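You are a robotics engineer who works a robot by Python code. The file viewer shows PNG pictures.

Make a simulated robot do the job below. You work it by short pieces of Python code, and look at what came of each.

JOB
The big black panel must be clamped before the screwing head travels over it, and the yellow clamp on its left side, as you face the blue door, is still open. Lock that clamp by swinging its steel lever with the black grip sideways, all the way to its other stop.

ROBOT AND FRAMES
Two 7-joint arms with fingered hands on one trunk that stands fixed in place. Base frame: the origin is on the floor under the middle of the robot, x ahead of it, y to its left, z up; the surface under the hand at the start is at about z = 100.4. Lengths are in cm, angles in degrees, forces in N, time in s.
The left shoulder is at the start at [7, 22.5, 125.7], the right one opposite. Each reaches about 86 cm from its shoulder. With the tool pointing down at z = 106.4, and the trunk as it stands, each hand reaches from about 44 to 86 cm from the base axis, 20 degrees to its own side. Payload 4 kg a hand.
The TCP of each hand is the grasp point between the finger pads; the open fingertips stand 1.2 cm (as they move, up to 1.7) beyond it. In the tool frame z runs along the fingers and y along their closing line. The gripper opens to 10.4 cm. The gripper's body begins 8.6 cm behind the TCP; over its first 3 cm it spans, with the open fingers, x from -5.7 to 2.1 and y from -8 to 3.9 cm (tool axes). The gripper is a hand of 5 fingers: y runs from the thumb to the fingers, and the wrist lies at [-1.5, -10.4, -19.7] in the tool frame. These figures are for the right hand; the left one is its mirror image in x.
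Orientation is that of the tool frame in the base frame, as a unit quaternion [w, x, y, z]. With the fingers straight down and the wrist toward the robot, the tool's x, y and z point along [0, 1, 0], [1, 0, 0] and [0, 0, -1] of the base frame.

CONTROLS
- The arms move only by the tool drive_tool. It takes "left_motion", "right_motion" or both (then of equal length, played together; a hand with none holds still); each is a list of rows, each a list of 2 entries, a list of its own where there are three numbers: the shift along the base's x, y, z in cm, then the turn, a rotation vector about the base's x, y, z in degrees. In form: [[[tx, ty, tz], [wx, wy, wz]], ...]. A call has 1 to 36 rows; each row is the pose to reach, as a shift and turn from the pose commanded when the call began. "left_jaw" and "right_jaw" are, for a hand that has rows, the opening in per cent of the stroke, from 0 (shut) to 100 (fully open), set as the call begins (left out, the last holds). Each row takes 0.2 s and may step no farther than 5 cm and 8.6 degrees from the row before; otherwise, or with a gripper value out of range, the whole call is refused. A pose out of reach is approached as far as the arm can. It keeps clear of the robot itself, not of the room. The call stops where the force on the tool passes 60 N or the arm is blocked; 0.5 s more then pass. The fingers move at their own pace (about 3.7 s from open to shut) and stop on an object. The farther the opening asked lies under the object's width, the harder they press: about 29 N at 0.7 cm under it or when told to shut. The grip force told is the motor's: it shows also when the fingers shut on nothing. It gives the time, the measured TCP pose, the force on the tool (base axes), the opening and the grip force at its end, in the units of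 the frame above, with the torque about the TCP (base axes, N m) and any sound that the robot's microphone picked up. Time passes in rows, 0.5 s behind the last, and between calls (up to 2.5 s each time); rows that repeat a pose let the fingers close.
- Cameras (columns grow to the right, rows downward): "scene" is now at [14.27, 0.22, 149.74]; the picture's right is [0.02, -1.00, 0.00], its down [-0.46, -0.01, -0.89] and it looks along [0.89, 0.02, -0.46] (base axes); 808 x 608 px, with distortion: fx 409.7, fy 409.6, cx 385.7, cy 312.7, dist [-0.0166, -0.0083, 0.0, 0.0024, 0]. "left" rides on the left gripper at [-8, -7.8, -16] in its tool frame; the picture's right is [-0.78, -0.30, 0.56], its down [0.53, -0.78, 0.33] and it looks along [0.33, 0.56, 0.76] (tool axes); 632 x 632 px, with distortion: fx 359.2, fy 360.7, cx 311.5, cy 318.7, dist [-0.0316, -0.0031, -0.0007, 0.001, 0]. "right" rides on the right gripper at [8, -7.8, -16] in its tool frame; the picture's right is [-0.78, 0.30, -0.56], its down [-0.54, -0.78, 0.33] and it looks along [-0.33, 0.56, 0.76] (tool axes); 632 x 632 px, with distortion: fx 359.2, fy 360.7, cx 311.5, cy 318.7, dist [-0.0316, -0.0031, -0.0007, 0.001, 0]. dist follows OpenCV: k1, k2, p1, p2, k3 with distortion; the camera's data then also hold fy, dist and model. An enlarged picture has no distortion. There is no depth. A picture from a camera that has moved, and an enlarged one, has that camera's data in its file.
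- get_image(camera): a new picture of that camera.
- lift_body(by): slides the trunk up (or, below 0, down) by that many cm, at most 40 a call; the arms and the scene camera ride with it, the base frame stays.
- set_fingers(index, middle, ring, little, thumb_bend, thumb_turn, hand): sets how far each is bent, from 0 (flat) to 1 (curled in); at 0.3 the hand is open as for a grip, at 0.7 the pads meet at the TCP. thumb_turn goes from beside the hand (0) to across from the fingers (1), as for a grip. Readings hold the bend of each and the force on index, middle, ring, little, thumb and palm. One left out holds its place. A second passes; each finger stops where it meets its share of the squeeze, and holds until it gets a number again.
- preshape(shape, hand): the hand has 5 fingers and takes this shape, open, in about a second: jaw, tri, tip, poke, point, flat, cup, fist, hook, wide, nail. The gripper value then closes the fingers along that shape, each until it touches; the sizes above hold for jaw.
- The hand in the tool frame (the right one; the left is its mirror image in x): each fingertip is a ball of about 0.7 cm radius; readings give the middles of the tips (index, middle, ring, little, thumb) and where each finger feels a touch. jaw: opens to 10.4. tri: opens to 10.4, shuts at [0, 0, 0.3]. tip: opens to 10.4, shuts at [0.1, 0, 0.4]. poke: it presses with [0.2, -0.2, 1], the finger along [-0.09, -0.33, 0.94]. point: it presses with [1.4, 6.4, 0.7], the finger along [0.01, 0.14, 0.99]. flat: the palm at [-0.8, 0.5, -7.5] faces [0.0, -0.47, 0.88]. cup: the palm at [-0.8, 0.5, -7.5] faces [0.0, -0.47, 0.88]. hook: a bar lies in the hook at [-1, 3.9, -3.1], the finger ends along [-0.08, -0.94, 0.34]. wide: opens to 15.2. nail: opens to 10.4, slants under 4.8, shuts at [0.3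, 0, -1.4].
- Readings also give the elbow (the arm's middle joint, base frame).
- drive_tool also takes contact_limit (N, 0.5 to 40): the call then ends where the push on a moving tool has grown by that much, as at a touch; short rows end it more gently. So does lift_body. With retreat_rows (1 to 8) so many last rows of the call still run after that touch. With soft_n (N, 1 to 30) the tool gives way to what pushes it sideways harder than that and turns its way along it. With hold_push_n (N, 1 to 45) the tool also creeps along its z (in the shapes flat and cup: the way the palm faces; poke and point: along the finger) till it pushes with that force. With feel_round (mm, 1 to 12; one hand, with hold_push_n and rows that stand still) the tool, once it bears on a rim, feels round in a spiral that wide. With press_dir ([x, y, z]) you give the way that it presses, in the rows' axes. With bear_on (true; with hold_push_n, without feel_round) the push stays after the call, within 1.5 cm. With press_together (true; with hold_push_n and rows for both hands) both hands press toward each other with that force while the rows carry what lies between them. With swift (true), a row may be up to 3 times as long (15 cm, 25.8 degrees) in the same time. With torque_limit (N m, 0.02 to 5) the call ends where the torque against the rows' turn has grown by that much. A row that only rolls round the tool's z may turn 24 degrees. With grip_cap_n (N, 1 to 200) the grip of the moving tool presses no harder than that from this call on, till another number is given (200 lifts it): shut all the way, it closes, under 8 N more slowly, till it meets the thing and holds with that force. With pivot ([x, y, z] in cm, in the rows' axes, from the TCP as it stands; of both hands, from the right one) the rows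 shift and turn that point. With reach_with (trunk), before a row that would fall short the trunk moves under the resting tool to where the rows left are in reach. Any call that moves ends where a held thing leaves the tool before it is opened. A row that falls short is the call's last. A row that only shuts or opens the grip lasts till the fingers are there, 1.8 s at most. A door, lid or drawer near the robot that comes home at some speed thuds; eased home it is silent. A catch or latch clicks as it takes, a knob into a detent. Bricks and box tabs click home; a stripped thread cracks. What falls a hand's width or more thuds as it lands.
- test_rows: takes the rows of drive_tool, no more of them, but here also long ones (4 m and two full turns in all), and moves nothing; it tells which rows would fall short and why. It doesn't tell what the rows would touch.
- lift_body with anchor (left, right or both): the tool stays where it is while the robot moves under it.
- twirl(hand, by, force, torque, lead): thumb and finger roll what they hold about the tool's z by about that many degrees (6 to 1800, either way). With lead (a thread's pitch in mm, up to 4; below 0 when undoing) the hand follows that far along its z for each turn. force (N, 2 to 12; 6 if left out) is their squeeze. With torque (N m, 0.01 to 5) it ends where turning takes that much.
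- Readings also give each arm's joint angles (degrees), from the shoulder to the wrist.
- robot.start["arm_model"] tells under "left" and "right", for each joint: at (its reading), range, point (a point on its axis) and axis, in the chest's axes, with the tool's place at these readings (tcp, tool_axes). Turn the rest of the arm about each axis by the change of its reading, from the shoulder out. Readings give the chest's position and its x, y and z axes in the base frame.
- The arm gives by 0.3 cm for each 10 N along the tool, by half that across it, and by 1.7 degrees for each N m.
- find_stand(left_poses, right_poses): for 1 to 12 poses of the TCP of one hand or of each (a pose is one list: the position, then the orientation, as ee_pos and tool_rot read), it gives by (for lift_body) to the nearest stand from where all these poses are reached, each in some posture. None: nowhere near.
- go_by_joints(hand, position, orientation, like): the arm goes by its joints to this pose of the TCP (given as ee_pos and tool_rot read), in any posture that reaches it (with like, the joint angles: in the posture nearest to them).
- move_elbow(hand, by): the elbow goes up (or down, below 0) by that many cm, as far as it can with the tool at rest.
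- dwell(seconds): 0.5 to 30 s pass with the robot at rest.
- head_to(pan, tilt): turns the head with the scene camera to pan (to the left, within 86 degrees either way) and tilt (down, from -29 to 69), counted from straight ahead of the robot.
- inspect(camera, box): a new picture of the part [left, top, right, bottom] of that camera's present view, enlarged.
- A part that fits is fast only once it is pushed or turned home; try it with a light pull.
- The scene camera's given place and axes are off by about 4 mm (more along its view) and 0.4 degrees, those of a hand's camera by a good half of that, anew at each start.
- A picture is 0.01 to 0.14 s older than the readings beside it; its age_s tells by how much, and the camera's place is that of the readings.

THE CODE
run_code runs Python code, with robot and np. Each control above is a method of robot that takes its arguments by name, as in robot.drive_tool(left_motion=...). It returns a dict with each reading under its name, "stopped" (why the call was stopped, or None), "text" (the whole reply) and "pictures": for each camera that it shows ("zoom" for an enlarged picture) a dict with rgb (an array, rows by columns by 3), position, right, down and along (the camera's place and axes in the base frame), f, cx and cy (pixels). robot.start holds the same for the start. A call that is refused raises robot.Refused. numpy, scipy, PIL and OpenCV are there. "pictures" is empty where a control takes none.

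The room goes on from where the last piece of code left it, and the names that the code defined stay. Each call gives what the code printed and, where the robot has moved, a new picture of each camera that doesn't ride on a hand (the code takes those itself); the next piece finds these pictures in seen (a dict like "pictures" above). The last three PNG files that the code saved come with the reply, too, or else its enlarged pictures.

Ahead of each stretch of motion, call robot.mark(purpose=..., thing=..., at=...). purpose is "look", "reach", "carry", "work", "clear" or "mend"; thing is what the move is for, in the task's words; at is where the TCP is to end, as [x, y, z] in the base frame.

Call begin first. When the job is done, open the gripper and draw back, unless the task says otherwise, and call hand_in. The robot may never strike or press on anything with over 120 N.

Request:
begin()

```text
The code runs in /workdir/runs/start0.
time_s: 0.0
left_ee_pos: [48.2, 21.06, 130.77]
left_tool_rot: [0.0, 0.707, 0.707, 0.0]
left_force: [0.6, -0.3, -0.1]
left_wrist_torque: [0.02, 0.0, 0.01]
left_opening: 10.37
left_grip_force: 0.1
left_shape: jaw
left_bend: [0.3, 0.3, 0.3, 0.3, 0.3, 0.97]
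left_finger forces: [0.1, 0.0, 0.0, 0.0, 0.0, 0.0]
left_fingertips: [[-0.7, 5.74, 0.32], [1.1, 5.88, 0.41], [2.83, 5.99, 0.02], [4.35, 5.72, -1.95], [0.01, -5.89, 0.25]]
left_joint angles: [95.9, 44.4, -47.4, 111.2, 75.2, -115.2, 55.2]
left_elbow: [31.08, 44.84, 129.57]
right_ee_pos: [57.7, -26.08, 132.82]
right_tool_rot: [0.0, 0.707, 0.708, 0.001]
right_force: [0.1, 0.4, -1.0]
right_wrist_torque: [0.0, 0.01, 0.02]
right_opening: 10.37
right_grip_force: 0.1
right_shape: jaw
right_bend: [0.3, 0.3, 0.3, 0.3, 0.3, 0.97]
right_finger forces: [0.0, 0.0, 0.0, 0.0, 0.1, 0.0]
right_fingertips: [[0.6, 5.84, 0.28], [-1.07, 5.78, 0.4], [-2.79, 5.87, -0.03], [-4.33, 5.71, -1.97], [-0.09, -5.92, 0.24]]
right_joint angles: [102.2, 44.5, -57.6, 88.8, -108.2, 103.5, -142.9]
right_elbow: [30.93, -44.19, 132.02]
trunk travel left (down, up): [-75.2, 18.8]
chest position: [0.01, -0.0, 125.76]
chest axes: [[1.0, 0.0002, -0.0002], [-0.0002, 1.0, 0.0], [0.0002, 0.0, 1.0]]
head pan, tilt: [1.4, 27.5]
at 0 s; pictures: scene
```

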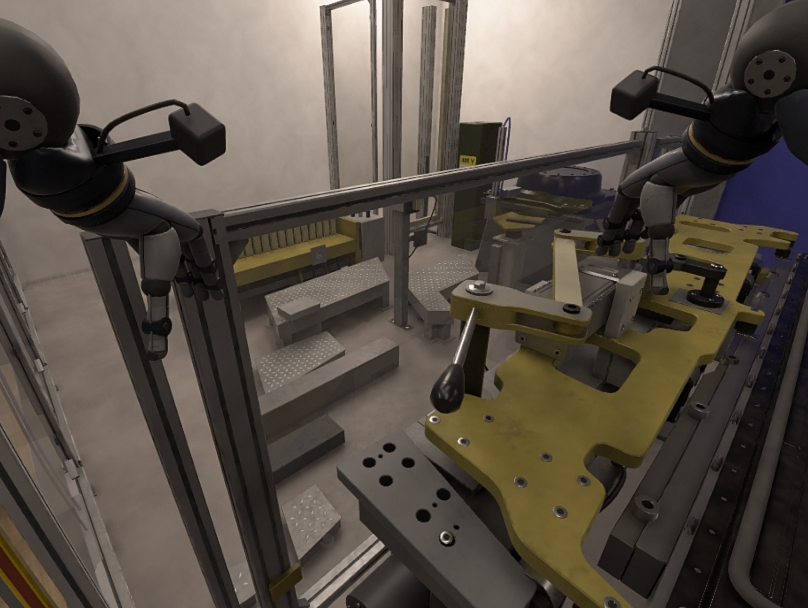

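```python
from PIL import Image
import cv2, json
def save(p,name):
    Image.fromarray(p['rgb']).save(name)
def info(p):
    return {k:(np.round(v,3).tolist() if not isinstance(v,str) else v) for k,v in p.items() if k!='rgb'}
s0=robot.start['pictures']['scene']
print(info(s0))
print(robot.start.keys())
print(robot.start['arm_model'])
z0=robot.inspect(camera='scene',box=[400,210,680,450])['pictures']['zoom']
print(info(z0),z0['rgb'].shape)
l0=robot.get_image(camera='left')['pictures']['left']
r0=robot.get_image(camera='right')['pictures']['right']
print(info(l0));print(info(r0))
save(z0,'z0.png');save(l0,'l0.png');save(r0,'r0.png')
```

```text
{'position': [14.27, 0.22, 149.74], 'right': [0.024, -1.0, 0.0], 'down': [-0.462, -0.011, -0.887], 'along': [0.887, 0.022, -0.462], 'f': 409.7, 'cx': 385.7, 'cy': 312.7, 'fy': 409.6, 'dist': [-0.017, -0.008, 0.0, 0.002, 0.0], 'model': 'radial', 'age_s': 0.032}
dict_keys(['stopped', 'text', 'time_s', 'left_ee_pos', 'left_tool_rot', 'left_force', 'left_wrist_torque', 'left_opening', 'left_grip_force', 'left_shape', 'left_bend', 'left_finger forces', 'left_fingertips', 'left_joint angles', 'left_elbow', 'right_ee_pos', 'right_tool_rot', 'right_force', 'right_wrist_torque', 'right_opening', 'right_grip_force', 'right_shape', 'right_bend', 'right_finger forces', 'right_fingertips', 'right_joint angles', 'right_elbow', 'trunk travel left (down, up)', 'chest position', 'chest axes', 'head pan, tilt', 'pictures', 'arm_model'])
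{'left': {'at': [95.86, 44.42, -47.37, 111.19, 75.23, -115.17, 55.23], 'range': [[-66.0, 170.0], [-23.0, 147.0], [-147.0, 147.0], [2.0, 144.0], [-164.0, 164.0], [-115.0, 115.0], [-172.0, 172.0]], 'point': [[6.97, 15.5, 0.01], [6.97, 22.5, 0.01], [14.01, 29.43, 0.73], [31.31, 44.55, 3.87], [34.5, 38.1, 10.99], [37.8, 22.44, 24.71], [41.11, 22.44, 20.32]], 'axis': [[0.0, -1.0, 0.0], [-0.1023, 0.0, 0.9948], [-0.7105, -0.6999, -0.073], [0.5467, -0.4837, -0.6834], [-0.1563, 0.7429, -0.6509], [-0.656, -0.5707, -0.4939], [-0.6018, 0.0006, 0.7987]], 'slides': [False, False, False, False, False, False, False], 'tcp': [48.24, 20.93, 4.98], 'tool_axes': [[0.0, 1.0, -0.0008], [1.0, 0.0, 0.0], [0.0, -0.0008, -1.0]]}, 'right': {'at': [102.23, 44.49, -57.55, 88.77, -108.21, 103.47, -142.9], 'range': [[-66.0, 170.0], [-23.0, 147.0], [-147.0, 147.0], [2.0, 144.0], [-164.0, 164.0], [-115.0, 115.0], [-172.0, 172.0]], 'point': [[6.97, -15.5, 0.01], [6.97, -22.5, 0.01], [13.88, -29.44, 1.51], [30.91, -44.42, 6.3], [37.03, -40.03, 13.05], [47.13, -27.66, 26.81], [50.44, -27.66, 22.42]], 'axis': [[0.0, -1.0, 0.0], [0.2121, 0.0, -0.9773], [0.6971, -0.7008, 0.1513], [-0.5464, -0.3827, 0.7449], [0.479, 0.5868, 0.6529], [-0.4818, 0.7975, -0.3632], [0.602, 0.0001, -0.7985]], 'slides': [False, False, False, False, False, False, False], 'tcp': [57.58, -26.16, 7.09], 'tool_axes': [[-0.0001, 1.0, 0.0], [1.0, 0.0001, 0.0003], [0.0003, 0.0, -1.0]]}}
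{'position': [14.27, 0.22, 149.74], 'right': [0.024, -1.0, 0.0], 'down': [-0.462, -0.011, -0.887], 'along': [0.887, 0.022, -0.462], 'f': 1029.6, 'cx': 13.2, 'cy': 260.4, 'age_s': 0.032} (609, 808, 3)
{'position': [40.62, 12.9, 146.81], 'right': [-0.296, -0.777, -0.555], 'down': [-0.777, 0.534, -0.334], 'along': [0.556, 0.333, -0.762], 'f': 359.2, 'cx': 311.5, 'cy': 318.7, 'fy': 360.7, 'dist': [-0.032, -0.003, -0.001, 0.001, 0.0], 'model': 'radial', 'age_s': 0.042}
{'position': [49.79, -18.0, 148.75], 'right': [0.296, -0.776, 0.557], 'down': [-0.777, -0.535, -0.332], 'along': [0.556, -0.334, -0.761], 'f': 359.2, 'cx': 311.5, 'cy': 318.7, 'fy': 360.7, 'dist': [-0.032, -0.003, -0.001, 0.001, 0.0], 'model': 'radial', 'age_s': 0.049}
at 0 s; pictures: z0.png, l0.png, r0.png
```

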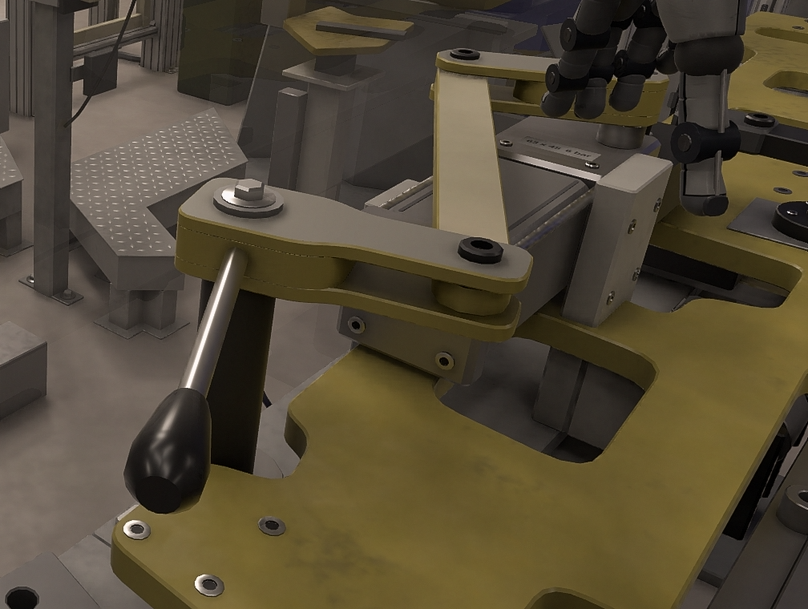

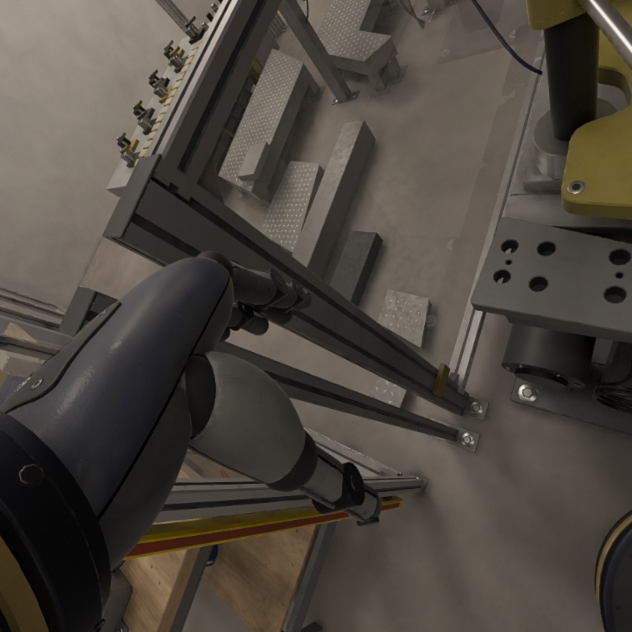

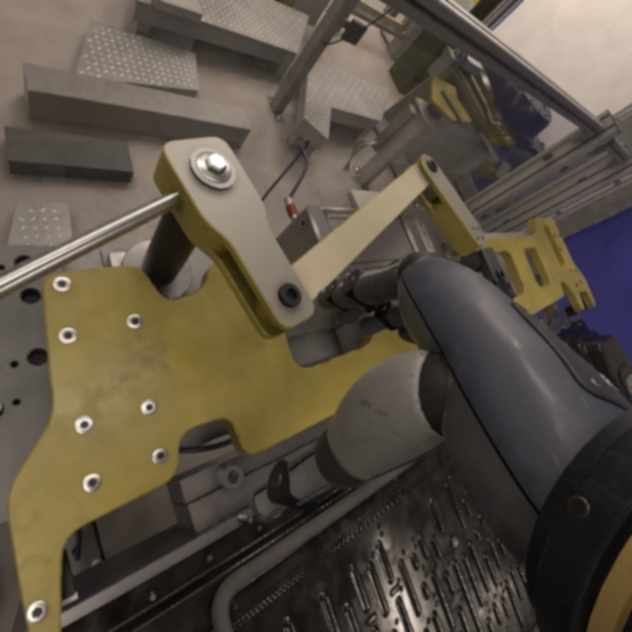

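```python
def ray(p,u,v):
    f=p['f'];fy=p.get('fy',f)
    K=np.array([[f,0,p['cx']],[0,fy,p['cy']],[0,0,1.]])
    d=np.array(p.get('dist',[0,0,0,0,0]),float)
    x,y=cv2.undistortPoints(np.array([[[u,v]]],float),K,d)[0,0]
    r=x*np.array(p['right'])+y*np.array(p['down'])+np.array(p['along'])
    return np.array(p['position'],float),r/np.linalg.norm(r)
def tri(*rs):
    A=np.zeros((3,3));b=np.zeros(3)
    for o,d in rs:
        M=np.eye(3)-np.outer(d,d);A+=M;b+=M@o
    X=np.linalg.solve(A,b)
    return X,[round(float(np.linalg.norm(np.cross(X-o,d))),2) for o,d in rs]
def proj(p,X):
    X=np.atleast_2d(np.array(X,float))-np.array(p['position'])
    C=np.stack([X@np.array(p['right']),X@np.array(p['down']),X@np.array(p['along'])],1)
    f=p['f'];fy=p.get('fy',f)
    K=np.array([[f,0,p['cx']],[0,fy,p['cy']],[0,0,1.]])
    d=np.array(p.get('dist',[0,0,0,0,0]),float)
    return cv2.projectPoints(C,np.zeros(3),np.zeros(3),K,d)[0][:,0]
def onz(p,u,v,z):
    o,d=ray(p,u,v);return o+d*(z-o[2])/d[2]
print('bolt',tri(ray(z0,248,186),ray(r0,215,162)))
print('joint',tri(ray(z0,480,246),ray(r0,289,295)))
print('joint2',tri(ray(z0,464,52),ray(r0,432,166)))
print('rodroot',tri(ray(z0,237,256),ray(r0,176,200)))
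print('screw1',tri(ray(z0,136,529),ray(r0,62,284),ray(l0,576,187)))
print('screw2',tri(ray(z0,208,585),ray(r0,68,335)))
print('screw3',tri(ray(z0,271,525),ray(r0,134,321)))
z1=robot.inspect(camera='scene',box=[410,270,610,420])['pictures']['zoom']
z2=robot.inspect(camera='right',box=[0,100,330,430])['pictures']['zoom']
z3=robot.inspect(camera='scene',box=[520,190,808,406])['pictures']['zoom']
save(z1,'z1.png');save(z2,'z2.png');save(z3,'z3.png')
```

```text
bolt (array([ 78.11437278, -14.06676139, 122.22420262]), [0.12, 0.12])
joint (array([ 70.23500155, -26.59649734, 121.8968993 ]), [0.09, 0.09])
joint2 (array([111.44485204, -40.67847187, 121.94599216]), [0.28, 0.28])
rodroot (array([ 74.11490213, -13.04541577, 118.95643148]), [0.18, 0.18])
screw1 (array([ 67.57187097,  -6.6753303 , 101.46388038]), [0.2, 0.06, 0.21])
screw2 (array([ 62.54085521, -10.85135512, 101.75407129]), [0.01, 0.01])
screw3 (array([ 67.8540151 , -15.79459159, 102.0105416 ]), [0.02, 0.02])
at 0 s; pictures: z1.png, z2.png, z3.png
```

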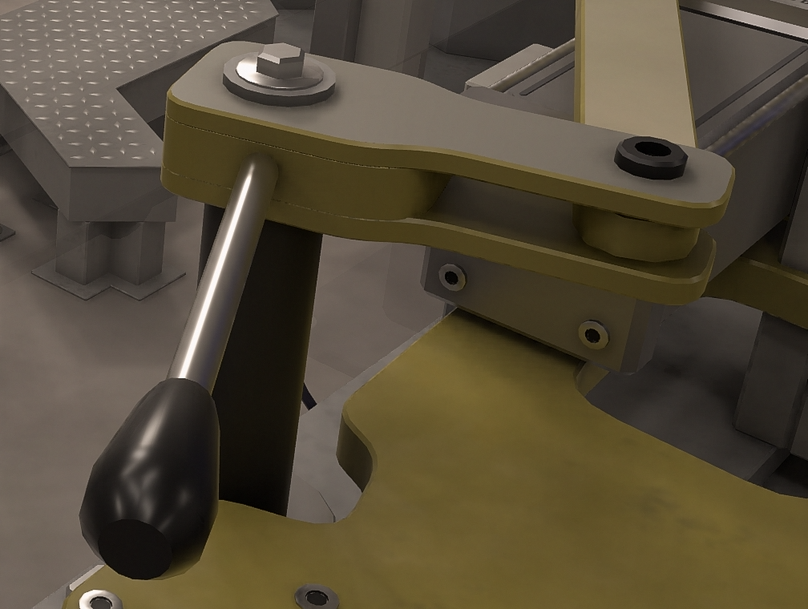

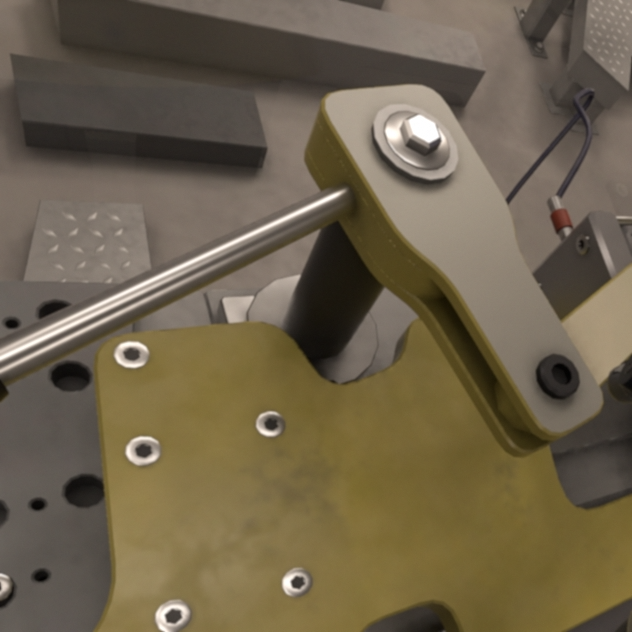

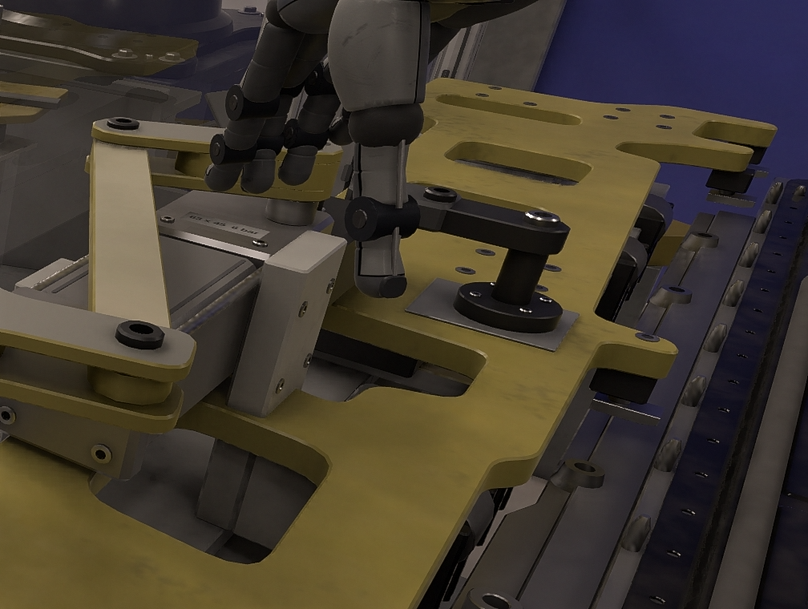

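```python
print('bolt',tri(ray(z1,281,50),ray(z2,423,130)))
print('washer',tri(ray(z1,279,72),ray(z2,416,141)))
print('joint',tri(ray(z1,652,150),ray(z2,559,375)))
print('rodroot',tri(ray(z1,260,168),ray(z2,346,201)))
print('rodend',tri(ray(z1,190,390),ray(z2,-3,366)))
for uv in [(134,548),(149,505),(190,390)]:
    print(uv,onz(z1,*uv,119))
z4=robot.inspect(camera='right',box=[390,130,620,360])['pictures']['zoom']
z5=robot.inspect(camera='left',box=[480,0,632,152])['pictures']['zoom']
z6=robot.inspect(camera='scene',box=[590,215,740,327])['pictures']['zoom']
save(z4,'z4.png');save(z5,'z5.png');save(z6,'z6.png')
```

```text
bolt (array([ 78.18535917, -14.17878015, 122.38786062]), [0.14, 0.14])
washer (array([ 78.17416284, -14.16113705, 121.41970169]), [0.09, 0.09])
joint (array([ 70.41035463, -26.72963256, 121.84118497]), [0.08, 0.08])
rodroot (array([ 74.08433718, -13.00147751, 118.91418801]), [0.18, 0.18])
rodend (array([ 58.10390011,  -7.98920741, 119.16982338]), [0.07, 0.07])
(134, 548) [ 50.673895    -5.40700714 119.        ]
(149, 505) [ 52.5782406   -6.03311566 119.        ]
(190, 390) [ 58.42062718  -7.98222781 119.        ]
at 0 s; pictures: z4.png, z5.png, z6.png
```

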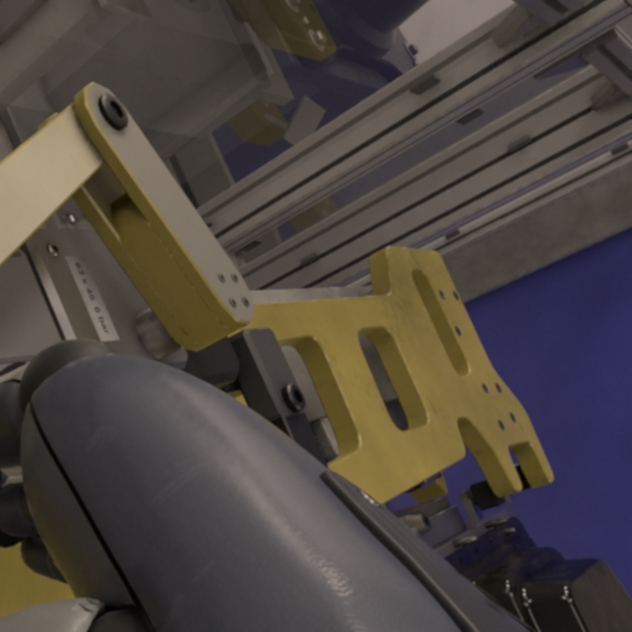

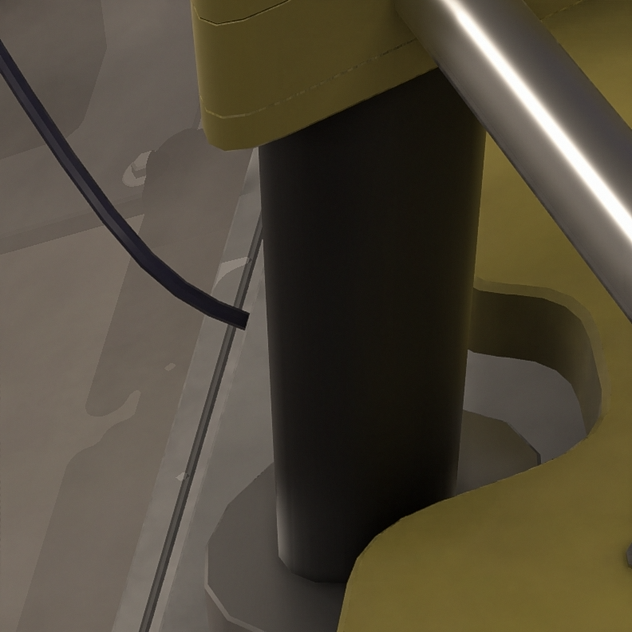

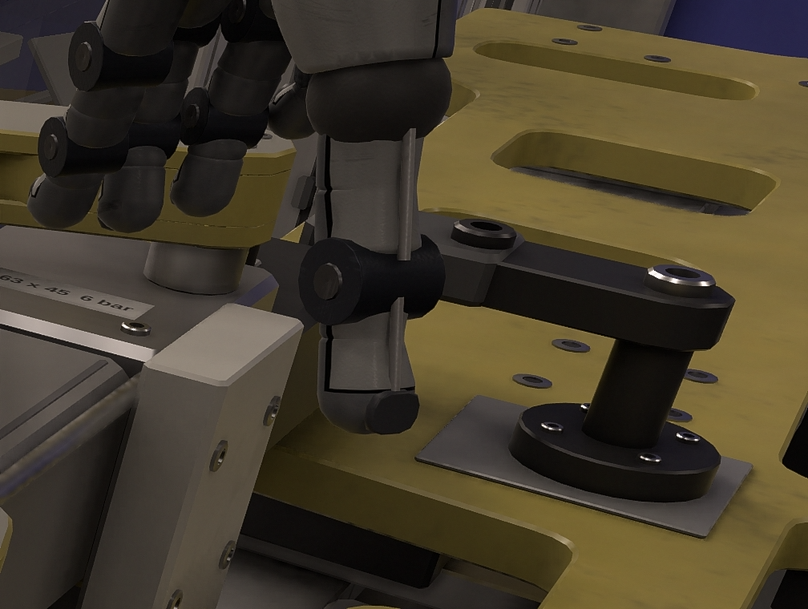

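```python
print('joint2',tri(ray(z3,123,122),ray(z4,115,110)))
print('joint3',tri(ray(z6,485,228),ray(z4,296,397)))
print('joint4',tri(ray(z6,680,273),ray(z4,370,497)))
print('shaft2',tri(ray(z6,255,138),ray(z4,234,291)))
for z in (111,113,115): print(z,onz(z6,485,228,z),onz(z6,680,273,z),onz(z6,195,275,z))
def plan(p,z,x0=20,x1=140,y0=-90,y1=40,s=6):
    xs=np.arange(x1,x0,-1/s);ys=np.arange(y1,y0,-1/s)
    X,Y=np.meshgrid(xs,ys,indexing='ij')
    P=np.stack([X.ravel(),Y.ravel(),np.full(X.size,z)],1)
    uv=proj(p,P).reshape(*X.shape,2).astype(np.float32)
    D=(P-np.array(p['position']));c=(D@np.array(p['along']))/np.linalg.norm(D,axis=1)
    uv[c.reshape(X.shape)<0.5]=-10
    im=cv2.remap(p['rgb'],uv[...,0],uv[...,1],cv2.INTER_LINEAR)
    for x in range(x0,x1,10):
        cv2.line(im,(0,int((x1-x)*s)),(12,int((x1-x)*s)),(0,255,0));cv2.putText(im,str(x),(14,int((x1-x)*s)),0,0.4,(0,255,0))
    for y in range(y0,y1,10):
        cv2.line(im,(int((y1-y)*s),0),(int((y1-y)*s),12),(0,255,0));cv2.putText(im,str(y),(int((y1-y)*s),24),0,0.4,(0,255,0))
    return im
Image.fromarray(plan(s0,121)).save('p1.png')
Image.fromarray(plan(s0,101.7)).save('p2.png')
Image.fromarray(plan(r0,101.7)).save('p3.png')
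```

```text
joint2 (array([113.17151084, -41.3760421 , 121.42224916]), [0.16, 0.16])
joint3 (array([116.39159158, -73.81771304, 114.05891925]), [0.0, 0.0])
joint4 (array([106.79747851, -77.27392373, 116.39163508]), [1.46, 1.46])
shaft2 (array([106.55183598, -55.08889109, 121.51122   ]), [0.32, 0.32])
111 [125.14889918 -80.16914474 111.        ] [118.55151808 -85.87147574 111.        ] [117.67072696 -61.18001293 111.        ]
113 [119.42464006 -76.01895658 113.        ] [113.16785685 -81.42689774 113.        ] [112.33253765 -58.01016198 113.        ]
115 [113.70038094 -71.86876841 115.        ] [107.78419561 -76.98231975 115.        ] [106.99434834 -54.84031103 115.        ]
at 0 s; pictures: p1.png, p2.png, p3.png
```

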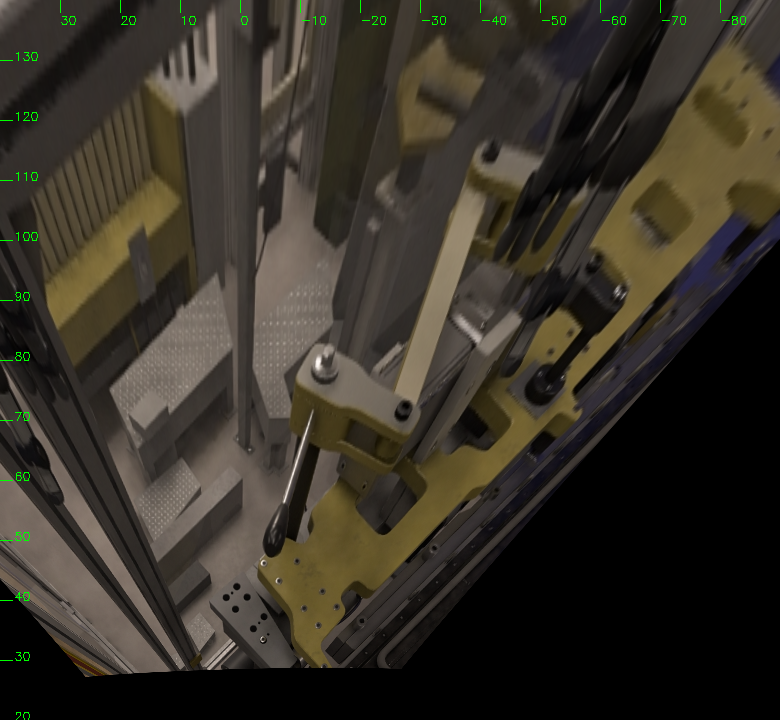

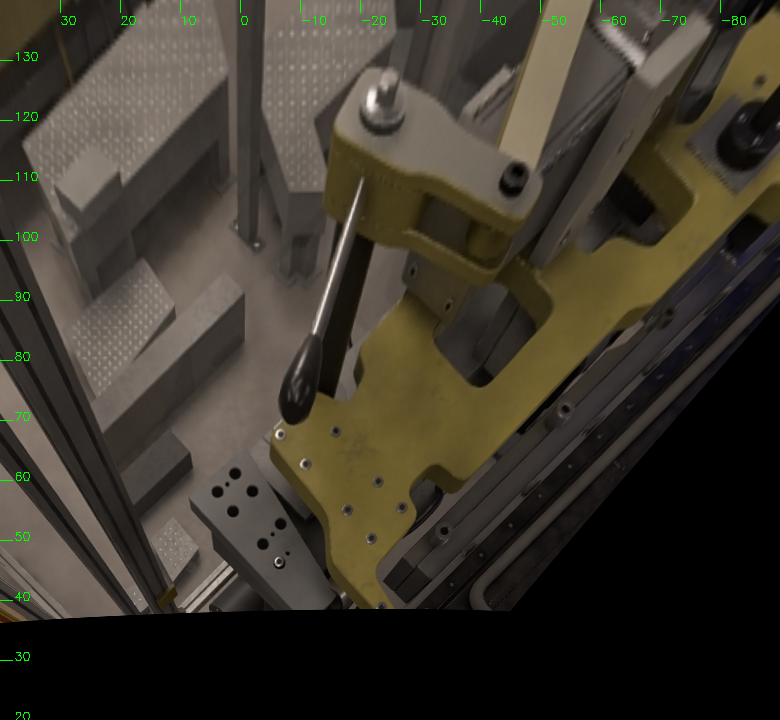

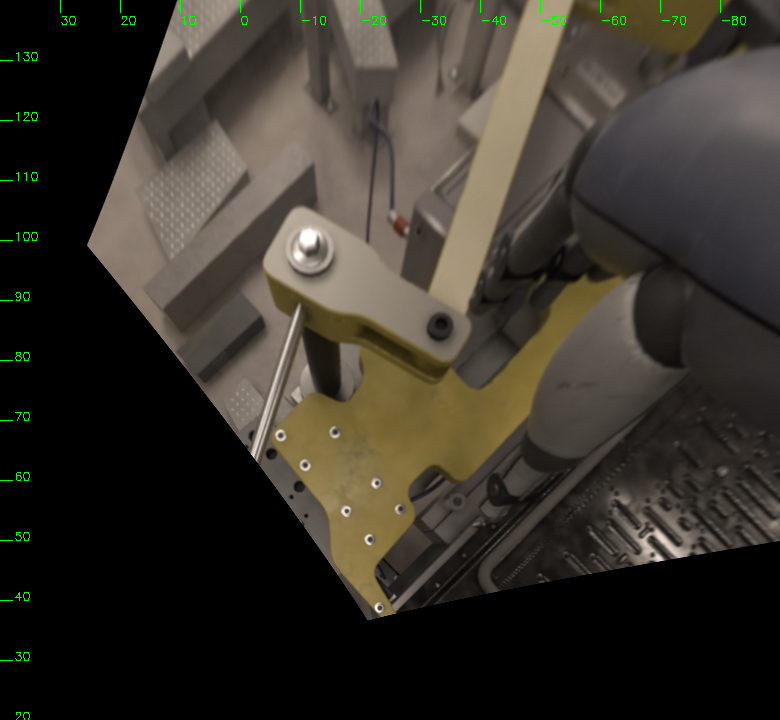

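```python
from scipy.spatial.transform import Rotation as R
from scipy.optimize import least_squares
AM=robot.start['arm_model']
def rod(a,t):
    a=a/np.linalg.norm(a);K=np.array([[0,-a[2],a[1]],[a[2],0,-a[0]],[-a[1],a[0],0]])
    return np.eye(3)+np.sin(t)*K+(1-np.cos(t))*K@K
def fk(q,h='right',cz=125.76):
    m=AM[h];Rr=np.eye(3);t=np.array([0,0,cz],float);pts=[];axs=[]
    for i in range(7):
        p=np.array(m['point'][i]);a=np.array(m['axis'][i])
        pts.append(Rr@p+t);axs.append(Rr@a)
        Ri=rod(a,np.radians(q[i]-m['at'][i]))
        t=t+Rr@(p-Ri@p);Rr=Rr@Ri
    return Rr@np.array(m['tcp'])+t,Rr@np.array(m['tool_axes']).T,np.array(pts),np.array(axs)
def ik(P,Rt,q0,h='right',cz=125.76,n=40):
    rg=np.array(AM[h]['range']);q=np.array(q0,float)
    for k in range(n):
        p,Rc,pts,axs=fk(q,h,cz)
        e=np.r_[P-p,20*R.from_matrix(Rt@Rc.T).as_rotvec()]
        if np.linalg.norm(e)<0.03:break
        J=np.vstack([np.cross(axs,p-pts).T,20*axs.T])
        free=np.ones(7,bool)
        for _ in range(3):
            Jf=J*free
            dq=np.degrees(Jf.T@np.linalg.solve(Jf@Jf.T+2*np.eye(6),e))
            bad=((q<=rg[:,0]+1.01)&(dq<0))|((q>=rg[:,1]-1.01)&(dq>0))
            if not bad.any():break
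            free&=~bad
        dq*=min(1,10/max(1e-9,abs(dq).max()))
        q=np.clip(q+dq,rg[:,0]+1,rg[:,1]-1)
    return q,np.linalg.norm(e)
A=np.array([78.2,-14.2,119.0]);a0=162.5
def rad(th):a=np.radians(a0+th);return np.array([np.cos(a),np.sin(a),0])
def tan_(th):a=np.radians(a0+th);return np.array([-np.sin(a),np.cos(a),0])
Z=np.array([0,0,1.])
def grasp(th,roll,tilt,yaw=0):
    y=-tan_(0);z=-Z;M=np.stack([np.cross(y,z),y,z],1)
    M=rod(tan_(0),np.radians(tilt))@M
    M=rod(-rad(0),np.radians(roll))@M
    return rod(Z,np.radians(th+yaw))@M
print(np.round(grasp(0,0,45),2));print(np.round(grasp(0,45,0),2))
def q2R(q):return R.from_quat([q[1],q[2],q[3],q[0]]).as_matrix()
def R2q(M):q=R.from_matrix(M).as_quat();return [q[3],q[0],q[1],q[2]]
P0=np.array(robot.start['right_ee_pos']);R0=q2R(robot.start['right_tool_rot']);q0=robot.start['right_joint angles']
import time;t0=time.time()
for yaw in (0,-20):
  for roll in (-40,-20,0,30,60,90,120,150,180):
    out=[]
    for tilt in (0,20,40,60,80):
        G=grasp(0,roll,tilt,yaw);Pg=A+26.3*rad(0);q=q0
        rv=R.from_matrix(G@R0.T).as_rotvec()
        for s in np.linspace(0,1,9)[1:]:
            q,e=ik(P0+(Pg-P0)*s,R.from_rotvec(rv*s).as_matrix()@R0,q)
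        if e>0.2: out.append('x');continue
        last=0
        for th in range(5,101,5):
            q,e=ik(A+26.3*rad(th),grasp(th,roll,tilt,yaw),q)
            if e>0.2:break
            last=th
        out.append(last)
    print(yaw,roll,out)
print(time.time()-t0)
# fence
print('fence foot',onz(l0,478,408,0),onz(l0,467,438,0))
print('post top',tri(ray(s0,219,210),ray(l0,160,155)))
# grip width
o,d1=ray(z1,80,505);o,d2=ray(z1,218,510);print(np.arccos(d1@d2)*np.linalg.norm(A+26.5*rad(0)-o))
```

```text
[[-0.67  0.3   0.67]
 [ 0.21  0.95 -0.21]
 [-0.71 -0.   -0.71]]
[[-0.95  0.21  0.21]
 [ 0.3   0.67  0.67]
 [-0.    0.71 -0.71]]
0 -40 ['x', 'x', 'x', 'x', 10]
0 -20 ['x', 'x', 'x', 10, 10]
0 0 ['x', 'x', 5, 15, 'x']
0 30 ['x', 15, 20, 'x', 'x']
0 60 [40, 45, 55, 'x', 'x']
0 90 [40, 50, 'x', 'x', 'x']
0 120 [45, 55, 65, 'x', 'x']
0 150 [65, 75, 80, 'x', 'x']
0 180 ['x', 95, 'x', 'x', 'x']
-20 -40 ['x', 'x', 'x', 'x', 20]
-20 -20 [0, 0, 5, 20, 20]
-20 0 [0, 5, 20, 25, 10]
-20 30 [0, 15, 25, 0, 0]
-20 60 [50, 55, 'x', 'x', 'x']
-20 90 [50, 'x', 'x', 'x', 'x']
-20 120 [50, 'x', 'x', 'x', 'x']
-20 150 [65, 75, 'x', 'x', 'x']
-20 180 ['x', 'x', 'x', 'x', 'x']
2.738248348236084
fence foot [70.32991884 26.5824095   0.        ] [62.60881734 35.47998712  0.        ]
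post top (array([ 70.09798809,  24.72047957, 136.3314108 ]), [0.09, 0.09])
3.996018810122261
at 0 s; pictures: none, as the robot has not moved
```

```python
rng=np.random.default_rng(0)
def sols(P,G,h='right',cz=125.76,N=25):
    rg=np.array(AM[h]['range']);o=[]
    for k in range(N):
        q,e=ik(P,G,rng.uniform(rg[:,0],rg[:,1]),h,cz,n=60)
        if e<0.1:o.append(q)
    return o
def sweep(q,roll,tilt,yaw,h='right',cz=125.76):
    last=0
    for th in range(5,101,5):
        q2,e=ik(A+26.3*rad(th),grasp(th,roll,tilt,yaw),q,h,cz,n=15)
        if e>0.2 or abs(q2-q).max()>25:break
        q=q2;last=th
    return last,q
t0=time.time()
for h in ('right','left'):
  for roll,tilt,yaw in [(0,0,0),(0,20,0),(0,40,0),(0,0,-20),(0,20,-20),(-20,0,0),(-20,20,0),(-30,30,0),(180,90,0),(180,110,0),(180,135,0),(180,110,20),(180,135,20),(180,180,0),(150,110,0),(150,135,0),(135,110,0)]:
    S=sols(A+26.3*rad(0),grasp(0,roll,tilt,yaw),h,N=20)
    res=sorted([(sweep(q,roll,tilt,yaw,h)[0],np.round(q).tolist()) for q in S],reverse=True)
    print(h,roll,tilt,yaw,len(S),res[:2])
print(time.time()-t0)
```

```text
right 0 0 0 9 [(55, [143.0, 21.0, -146.0, 94.0, -5.0, 40.0, 123.0]), (50, [100.0, 38.0, -81.0, 94.0, 108.0, -69.0, -15.0])]
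right 0 20 0 7 [(65, [143.0, 28.0, -136.0, 109.0, 126.0, -26.0, -22.0]), (65, [125.0, 38.0, -112.0, 109.0, -78.0, 44.0, 171.0])]
right 0 40 0 9 [(70, [136.0, 34.0, -124.0, 122.0, 66.0, -37.0, 20.0]), (70, [128.0, 38.0, -115.0, 122.0, 66.0, -44.0, 15.0])]
right 0 0 -20 10 [(60, [141.0, 27.0, -137.0, 102.0, -41.0, 33.0, 171.0]), (60, [136.0, 31.0, -128.0, 102.0, 126.0, -38.0, -1.0])]
right 0 20 -20 9 [(70, [150.0, 19.0, -142.0, 112.0, 105.0, -25.0, 21.0]), (70, [84.0, 31.0, -60.0, 112.0, 64.0, -89.0, 14.0])]
right -20 0 0 5 [(70, [106.0, 25.0, -86.0, 83.0, 107.0, -85.0, -13.0]), (70, [85.0, 18.0, -53.0, 83.0, 83.0, -108.0, -11.0])]
right -20 20 0 5 [(75, [139.0, 19.0, -128.0, 98.0, -57.0, 50.0, 159.0]), (75, [104.0, 28.0, -83.0, 98.0, -91.0, 84.0, 170.0])]
right -30 30 0 4 [(80, [152.0, -0.0, -146.0, 99.0, -41.0, 39.0, 147.0]), (80, [144.0, 10.0, -133.0, 99.0, 119.0, -50.0, -20.0])]
right 180 90 0 9 [(95, [35.0, -13.0, -52.0, 98.0, -84.0, -114.0, 139.0]), (70, [125.0, -22.0, -137.0, 98.0, 84.0, -114.0, -117.0])]
right 180 110 0 1 [(40, [124.0, -10.0, -125.0, 99.0, -95.0, 114.0, 45.0])]
right 180 135 0 1 [(95, [122.0, -1.0, -114.0, 93.0, -88.0, 114.0, 23.0])]
right 180 110 20 7 [(25, [133.0, -6.0, -129.0, 116.0, -107.0, 99.0, 45.0]), (25, [120.0, 3.0, -119.0, 116.0, 62.0, -114.0, -141.0])]
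right 180 135 20 2 [(80, [127.0, 7.0, -115.0, 108.0, -98.0, 103.0, 14.0]), (80, [120.0, 9.0, -108.0, 108.0, -103.0, 110.0, 13.0])]
right 180 180 0 5 [(100, [134.0, -13.0, -146.0, 65.0, -37.0, 102.0, -33.0]), (100, [133.0, -10.0, -141.0, 65.0, -41.0, 104.0, -30.0])]
right 150 110 0 8 [(95, [37.0, -15.0, -51.0, 95.0, 90.0, 114.0, -79.0]), (95, [37.0, -15.0, -51.0, 95.0, -90.0, -114.0, 101.0])]
right 150 135 0 0 []
right 135 110 0 6 [(95, [39.0, -9.0, -58.0, 95.0, 90.0, 114.0, -89.0]), (95, [39.0, -9.0, -58.0, 95.0, -90.0, -114.0, 91.0])]
left 0 0 0 6 [(5, [128.0, -20.0, -125.0, 58.0, 120.0, -102.0, 131.0]), (5, [122.0, -16.0, -113.0, 58.0, 107.0, -109.0, 134.0])]
left 0 20 0 8 [(10, [146.0, -22.0, -135.0, 79.0, 127.0, -77.0, 148.0]), (10, [135.0, -14.0, -121.0, 79.0, 109.0, -89.0, 155.0])]
left 0 40 0 6 [(10, [146.0, -18.0, -129.0, 95.0, -76.0, 72.0, -1.0]), (10, [127.0, -7.0, -111.0, 95.0, -96.0, 95.0, 1.0])]
left 0 0 -20 4 [(10, [116.0, -8.0, -100.0, 71.0, 89.0, -109.0, 124.0]), (10, [114.0, -8.0, -97.0, 71.0, -94.0, 111.0, -56.0])]
left 0 20 -20 5 [(15, [156.0, -22.0, -141.0, 91.0, -51.0, 54.0, -47.0]), (15, [132.0, -4.0, -115.0, 91.0, 95.0, -83.0, 146.0])]
left -20 0 0 11 [(20, [107.0, -2.0, -86.0, 66.0, -87.0, 113.0, -41.0]), (20, [107.0, -2.0, -87.0, 66.0, -86.0, 112.0, -41.0])]
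left -20 20 0 7 [(20, [113.0, 4.0, -93.0, 86.0, -90.0, 99.0, -19.0]), (20, [107.0, 4.0, -86.0, 86.0, -96.0, 105.0, -19.0])]
left -30 30 0 0 []
left 180 90 0 11 [(40, [95.0, 35.0, -106.0, 124.0, -22.0, -37.0, 22.0]), (40, [63.0, 34.0, -72.0, 124.0, 6.0, -33.0, -26.0])]
left 180 110 0 10 [(40, [127.0, 24.0, -128.0, 122.0, -12.0, -27.0, 56.0]), (40, [107.0, 34.0, -106.0, 121.0, -161.0, 28.0, -171.0])]
left 180 135 0 11 [(40, [145.0, 10.0, -142.0, 108.0, -113.0, -10.0, -169.0]), (40, [141.0, 14.0, -138.0, 108.0, -138.0, -6.0, -148.0])]
left 180 110 20 8 [(30, [153.0, -11.0, -146.0, 124.0, 1.0, -47.0, 95.0]), (30, [146.0, -3.0, -141.0, 124.0, 6.0, -47.0, 80.0])]
left 180 135 20 8 [(35, [120.0, 23.0, -107.0, 113.0, 61.0, -40.0, 11.0]), (35, [91.0, 23.0, -76.0, 113.0, 55.0, -64.0, -7.0])]
left 180 180 0 5 [(45, [90.0, 8.0, -64.0, 66.0, 107.0, -89.0, -46.0]), (45, [82.0, 3.0, -48.0, 66.0, 93.0, -99.0, -45.0])]
left 150 110 0 7 [(40, [53.0, 33.0, -58.0, 121.0, 26.0, -25.0, -17.0]), (40, [39.0, 22.0, -41.0, 121.0, 43.0, -35.0, -46.0])]
left 150 135 0 15 [(50, [47.0, 15.0, -30.0, 110.0, 72.0, -60.0, -53.0]), (50, [37.0, -22.0, -0.0, 110.0, 49.0, -96.0, -74.0])]
left 135 110 0 2 [(40, [111.0, 28.0, -131.0, 120.0, 125.0, 55.0, -70.0]), (40, [55.0, 36.0, -66.0, 120.0, 158.0, 17.0, -140.0])]
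9.954317569732666
at 0 s; pictures: none, as the robot has not moved
```

```python
def G2(th,lean,tilt,yaw):
    y=tan_(0);z=-Z;M=np.stack([np.cross(y,z),y,z],1)
    M=rod(tan_(0),np.radians(tilt))@M
    M=rod(-rad(0),np.radians(lean))@M
    return rod(Z,np.radians(th+yaw))@M
rg=np.array(AM['right']['range'])
for yaw in (0,10,20):
  for lean in (0,15,25,35):
    for tilt in (-10,0,15):
        G=G2(0,lean,tilt,yaw);Pg=A+25.5*rad(0);q=q0
        rv=R.from_matrix(G@R0.T).as_rotvec()
        for s in np.linspace(0,1,15)[1:]:
            q,e=ik(P0+(Pg-P0)*s,R.from_rotvec(rv*s).as_matrix()@R0,q)
        qs=q.copy();es=e;last=0
        for th in range(5,101,5):
            q,e=ik(A+25.5*rad(th),G2(th,lean,tilt,yaw),q)
            if e>0.2:break
            last=th
        print(yaw,lean,tilt,round(es,1),last,np.round(qs),np.round(fk(qs)[2][3]),np.round(fk(qs)[2][5]))
G=G2(0,20,0,5);rv=np.degrees(R.from_matrix(G@R0.T).as_rotvec())
print(robot.test_rows(right_motion=[[(A+25.5*rad(0)-8*G[:,2]-P0).tolist(),rv.tolist()],[(A+25.5*rad(0)-P0).tolist(),rv.tolist()]])['text'])
```

```text
0 0 -10 0.0 100 [ 125.  -10. -140.   52.  -41.  114.  -39.] [ 34. -16. 143.] [ 59.   3. 139.]
0 0 0 0.0 100 [ 123.   -3. -124.   62.  -58.  114.  -24.] [ 35. -19. 143.] [ 56.   4. 139.]
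0 0 15 0.0 100 [ 121.    1. -114.   75.  -72.  114.   -6.] [ 36. -21. 142.] [ 51.   5. 138.]
0 15 -10 0.0 90 [ 116.    9. -107.   65.  -62.  114.  -25.] [ 37. -26. 140.] [ 57.  -2. 141.]
0 15 0 0.0 90 [ 114.   12. -100.   74.  -71.  114.  -13.] [ 37. -27. 139.] [ 54.  -1. 141.]
0 15 15 0.0 90 [112.  13. -96.  85. -82. 114.   2.] [ 37. -28. 138.] [ 49.   0. 140.]
0 25 -10 0.0 80 [109.  17. -92.  72. -70. 113. -20.] [ 37. -30. 136.] [ 56.  -6. 141.]
0 25 0 0.0 85 [107.  19. -87.  81. -78. 113. -10.] [ 37. -31. 135.] [ 53.  -5. 141.]
0 25 15 0.0 85 [105.  19. -84.  91. -89. 114.   5.] [ 38. -32. 134.] [ 48.  -3. 140.]
0 35 -10 0.0 75 [101.  23. -80.  79. -75. 110. -18.] [ 37. -34. 132.] [ 55. -10. 141.]
0 35 0 0.0 75 [ 99.  24. -75.  87. -83. 111.  -8.] [ 37. -34. 131.] [ 52.  -9. 141.]
0 35 15 0.0 80 [ 96.  24. -72.  97. -95. 113.   7.] [ 38. -34. 130.] [ 47.  -7. 140.]
10 0 -10 0.0 95 [ 124.   -6. -130.   58.  -54.  114.  -42.] [ 35. -18. 143.] [ 57.   4. 139.]
10 0 0 0.0 95 [ 122.    0. -117.   68.  -67.  114.  -28.] [ 35. -21. 142.] [ 54.   4. 139.]
10 0 15 0.0 95 [ 120.    5. -109.   81.  -80.  114.  -12.] [ 36. -23. 142.] [ 49.   5. 138.]
10 15 -10 0.0 90 [ 116.    9. -106.   67.  -66.  114.  -34.] [ 37. -26. 140.] [ 56.  -2. 141.]
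10 15 0 0.0 90 [113.  13. -97.  76. -76. 114. -22.] [ 37. -28. 138.] [ 53.  -1. 141.]
10 15 15 0.0 90 [110.  16. -92.  88. -88. 114.  -7.] [ 37. -29. 137.] [ 48.  -0. 140.]
10 25 -10 0.0 80 [109.  17. -92.  72. -72. 113. -31.] [ 38. -30. 136.] [ 56.  -6. 141.]
10 25 0 0.0 80 [106.  19. -85.  81. -81. 113. -20.] [ 38. -32. 134.] [ 53.  -5. 141.]
10 25 15 0.0 85 [102.  21. -80.  93. -92. 114.  -5.] [ 38. -33. 133.] [ 48.  -4. 140.]
10 35 -10 0.0 75 [101.  22. -80.  77. -76. 112. -29.] [ 38. -33. 132.] [ 55.  -9. 141.]
10 35 0 0.0 75 [ 98.  24. -74.  86. -85. 112. -19.] [ 37. -34. 130.] [ 52.  -9. 141.]
10 35 15 0.0 75 [ 93.  25. -68.  98. -97. 113.  -4.] [ 38. -35. 128.] [ 47.  -8. 140.]
20 0 -10 0.0 90 [ 122.   -2. -122.   63.  -64.  114.  -46.] [ 35. -19. 143.] [ 55.   4. 139.]
20 0 0 0.0 90 [ 120.    3. -111.   73.  -75.  114.  -34.] [ 36. -23. 142.] [ 52.   4. 139.]
20 0 15 0.0 85 [ 117.    9. -104.   87.  -88.  114.  -18.] [ 36. -26. 140.] [ 47.   4. 138.]
20 15 -10 0.0 85 [ 115.   10. -103.   69.  -71.  114.  -42.] [ 37. -26. 139.] [ 56.  -1. 141.]
20 15 0 0.0 85 [111.  14. -95.  79. -81. 114. -31.] [ 37. -29. 137.] [ 52.  -2. 141.]
20 15 15 0.0 85 [108.  18. -88.  92. -93. 114. -16.] [ 37. -31. 136.] [ 47.  -2. 140.]
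20 25 -10 0.0 80 [108.  16. -91.  72. -75. 114. -41.] [ 38. -30. 136.] [ 56.  -5. 141.]
20 25 0 0.0 80 [104.  20. -83.  82. -84. 114. -30.] [ 38. -32. 134.] [ 52.  -5. 141.]
20 25 15 0.0 80 [100.  23. -77.  95. -96. 114. -15.] [ 38. -33. 131.] [ 47.  -5. 140.]
20 35 -10 0.0 70 [101.  21. -80.  76. -78. 113. -40.] [ 38. -33. 132.] [ 56.  -9. 141.]
20 35 0 0.0 75 [ 97.  24. -72.  85. -86. 112. -30.] [ 38. -34. 130.] [ 53.  -9. 141.]
20 35 15 0.0 75 [ 91.  26. -65.  98. -99. 113. -16.] [ 37. -35. 127.] [ 47.  -9. 140.]
every row is in reach
right fingertips at the last pose, as now bent (base frame): [[53.2, -12.0, 116.7], [51.5, -11.6, 116.6], [49.8, -11.4, 117.0], [48.3, -11.5, 118.8], [55.0, -1.1, 120.8]]
at 0 s; pictures: scene
```

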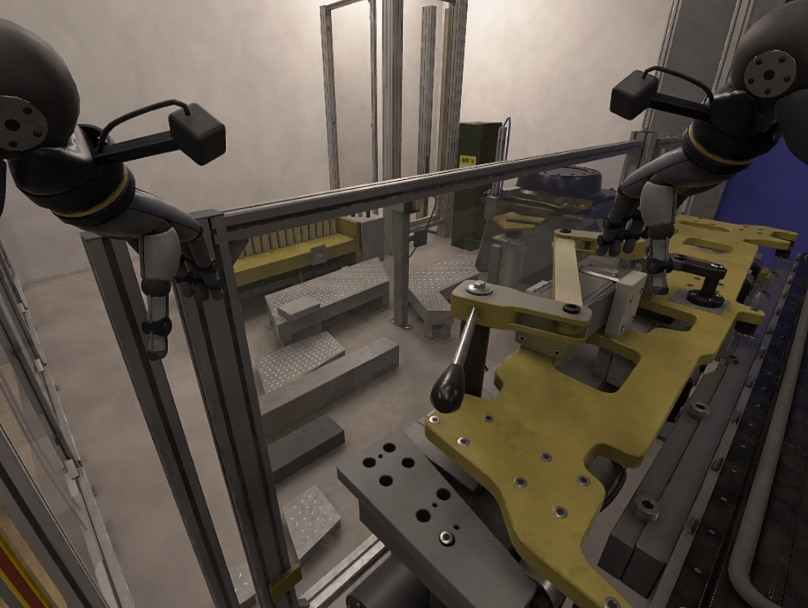

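```python
cmdP=P0.copy();cmdR=R0.copy()
def rows_from(poses):
    return [[(P-cmdP).tolist(),np.degrees(R.from_matrix(M@cmdR.T).as_rotvec()).tolist()] for P,M in poses]
def show(r):
    print('stopped',r['stopped'])
    print('\n'.join(l for l in r['text'].split('\n') if not l.startswith('left_') and not l.startswith('chest axes')))
G=G2(0,15,0,4);K=A+25.9*rad(0)
Ppre=K-6*G[:,2]
rv=R.from_matrix(G@R0.T).as_rotvec()
poses=[]
for t in np.linspace(0,1,21)[1:]:
    s=3*t*t-2*t**3
    P=P0+(Ppre-P0)*s;P[2]=P0[2]+(Ppre[2]-P0[2])*s**1.6
    poses.append((P,R.from_rotvec(rv*s).as_matrix()@R0))
rows=rows_from(poses)
tr=robot.test_rows(right_motion=rows)['text'];print(tr)
if 'every row' in tr:
    robot.mark(purpose='reach',thing='black grip of the clamp lever',at=Ppre.tolist())
    r=robot.drive_tool(right_motion=rows,right_jaw=80);show(r)
    cmdP,cmdR=poses[-1]
    r1=robot.get_image(camera='right')['pictures']['right'];save(r1,'r1.png')
    print(proj(r1,[A+k*rad(0) for k in (21,26,29)]))
```

```text
every row is in reach
right fingertips at the last pose, as now bent (base frame): [[52.3, -13.5, 123.0], [50.7, -13.2, 122.9], [49.0, -12.9, 123.3], [47.5, -12.8, 125.2], [54.4, -2.4, 126.1]]
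stopped None
time_s: 4.3
right_ee_pos: [52.92, -7.91, 124.86]
right_tool_rot: [-0.133, 0.984, -0.116, 0.015]
right_force: [0.5, 0.5, 1.0]
right_wrist_torque: [0.01, 0.03, 0.04]
right_opening: 8.36
right_grip_force: 0.0
right_shape: jaw
right_bend: [0.38, 0.38, 0.38, 0.39, 0.38, 0.98]
right_finger forces: [0.1, 0.0, 0.0, 0.0, 0.0, 0.0]
right_fingertips: [[0.54, 4.93, 0.45], [-1.08, 4.86, 0.42], [-2.72, 4.96, 0.04], [-4.32, 5.01, -1.48], [0.02, -4.9, 0.24]]
right_joint angles: [130.4, 10.1, -116.2, 72.8, -56.4, 107.7, -25.4]
right_elbow: [32.56, -26.7, 146.24]
right joints allow a turn about the tool's z of: [210.0, -150.0]
trunk travel left (down, up): [-75.2, 18.8]
chest position: [0.02, -0.0, 125.76]
head pan, tilt: [1.4, 27.5]
[[191.56794419 360.83590269]
 [255.44173972 403.1038489 ]
 [290.03804669 425.82941193]]
at 4 s; pictures: scene, r1.png
```

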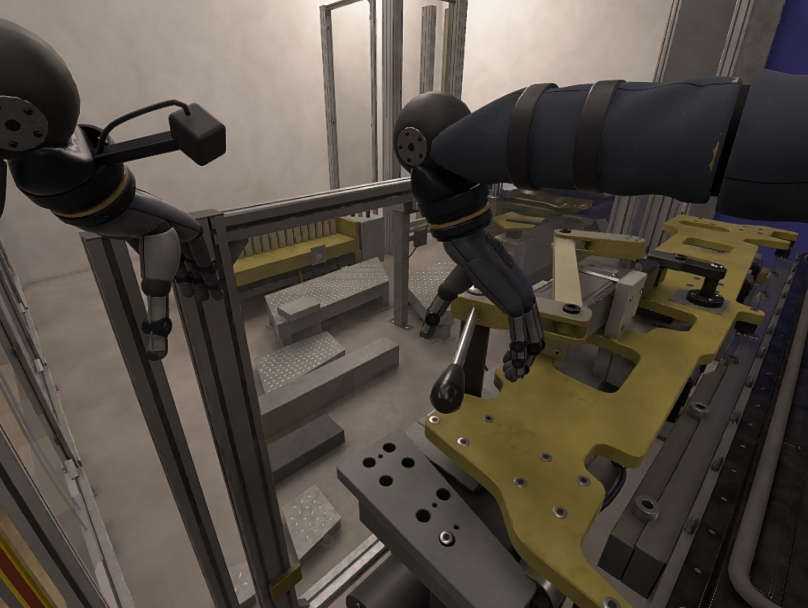

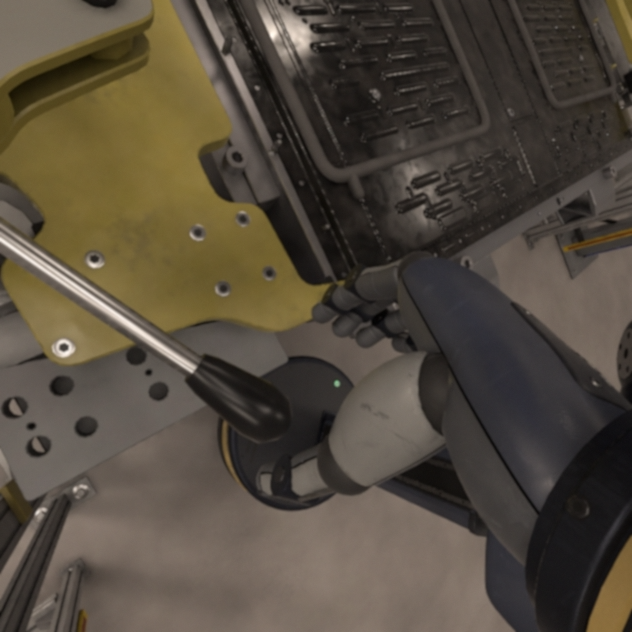

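```python
z7=robot.inspect(camera='right',box=[160,320,320,480])['pictures']['zoom']
z8=robot.inspect(camera='scene',box=[540,205,808,406])['pictures']['zoom']
im=z7['rgb'].copy()
for k in range(19,31):
    u,v=proj(z7,A+k*rad(0))[0];cv2.circle(im,(int(u),int(v)),2,(0,255,0),-1);cv2.putText(im,str(k),(int(u)+3,int(v)-3),0,0.35,(0,255,0))
Image.fromarray(im).save('z7.png');save(z8,'z8.png')
print(tri(ray(z1,149,505),ray(r1,260,412)))
print(tri(ray(z1,190,392),ray(r1,197,367),ray(z2,-3,366)))
```

```text
(array([ 52.83982419,  -5.9837701 , 118.7984791 ]), [0.09, 0.09])
(array([ 57.92271043,  -7.85780775, 119.24114041]), [0.05, 0.29, 0.25])
at 4 s; pictures: z7.png, z8.png
```

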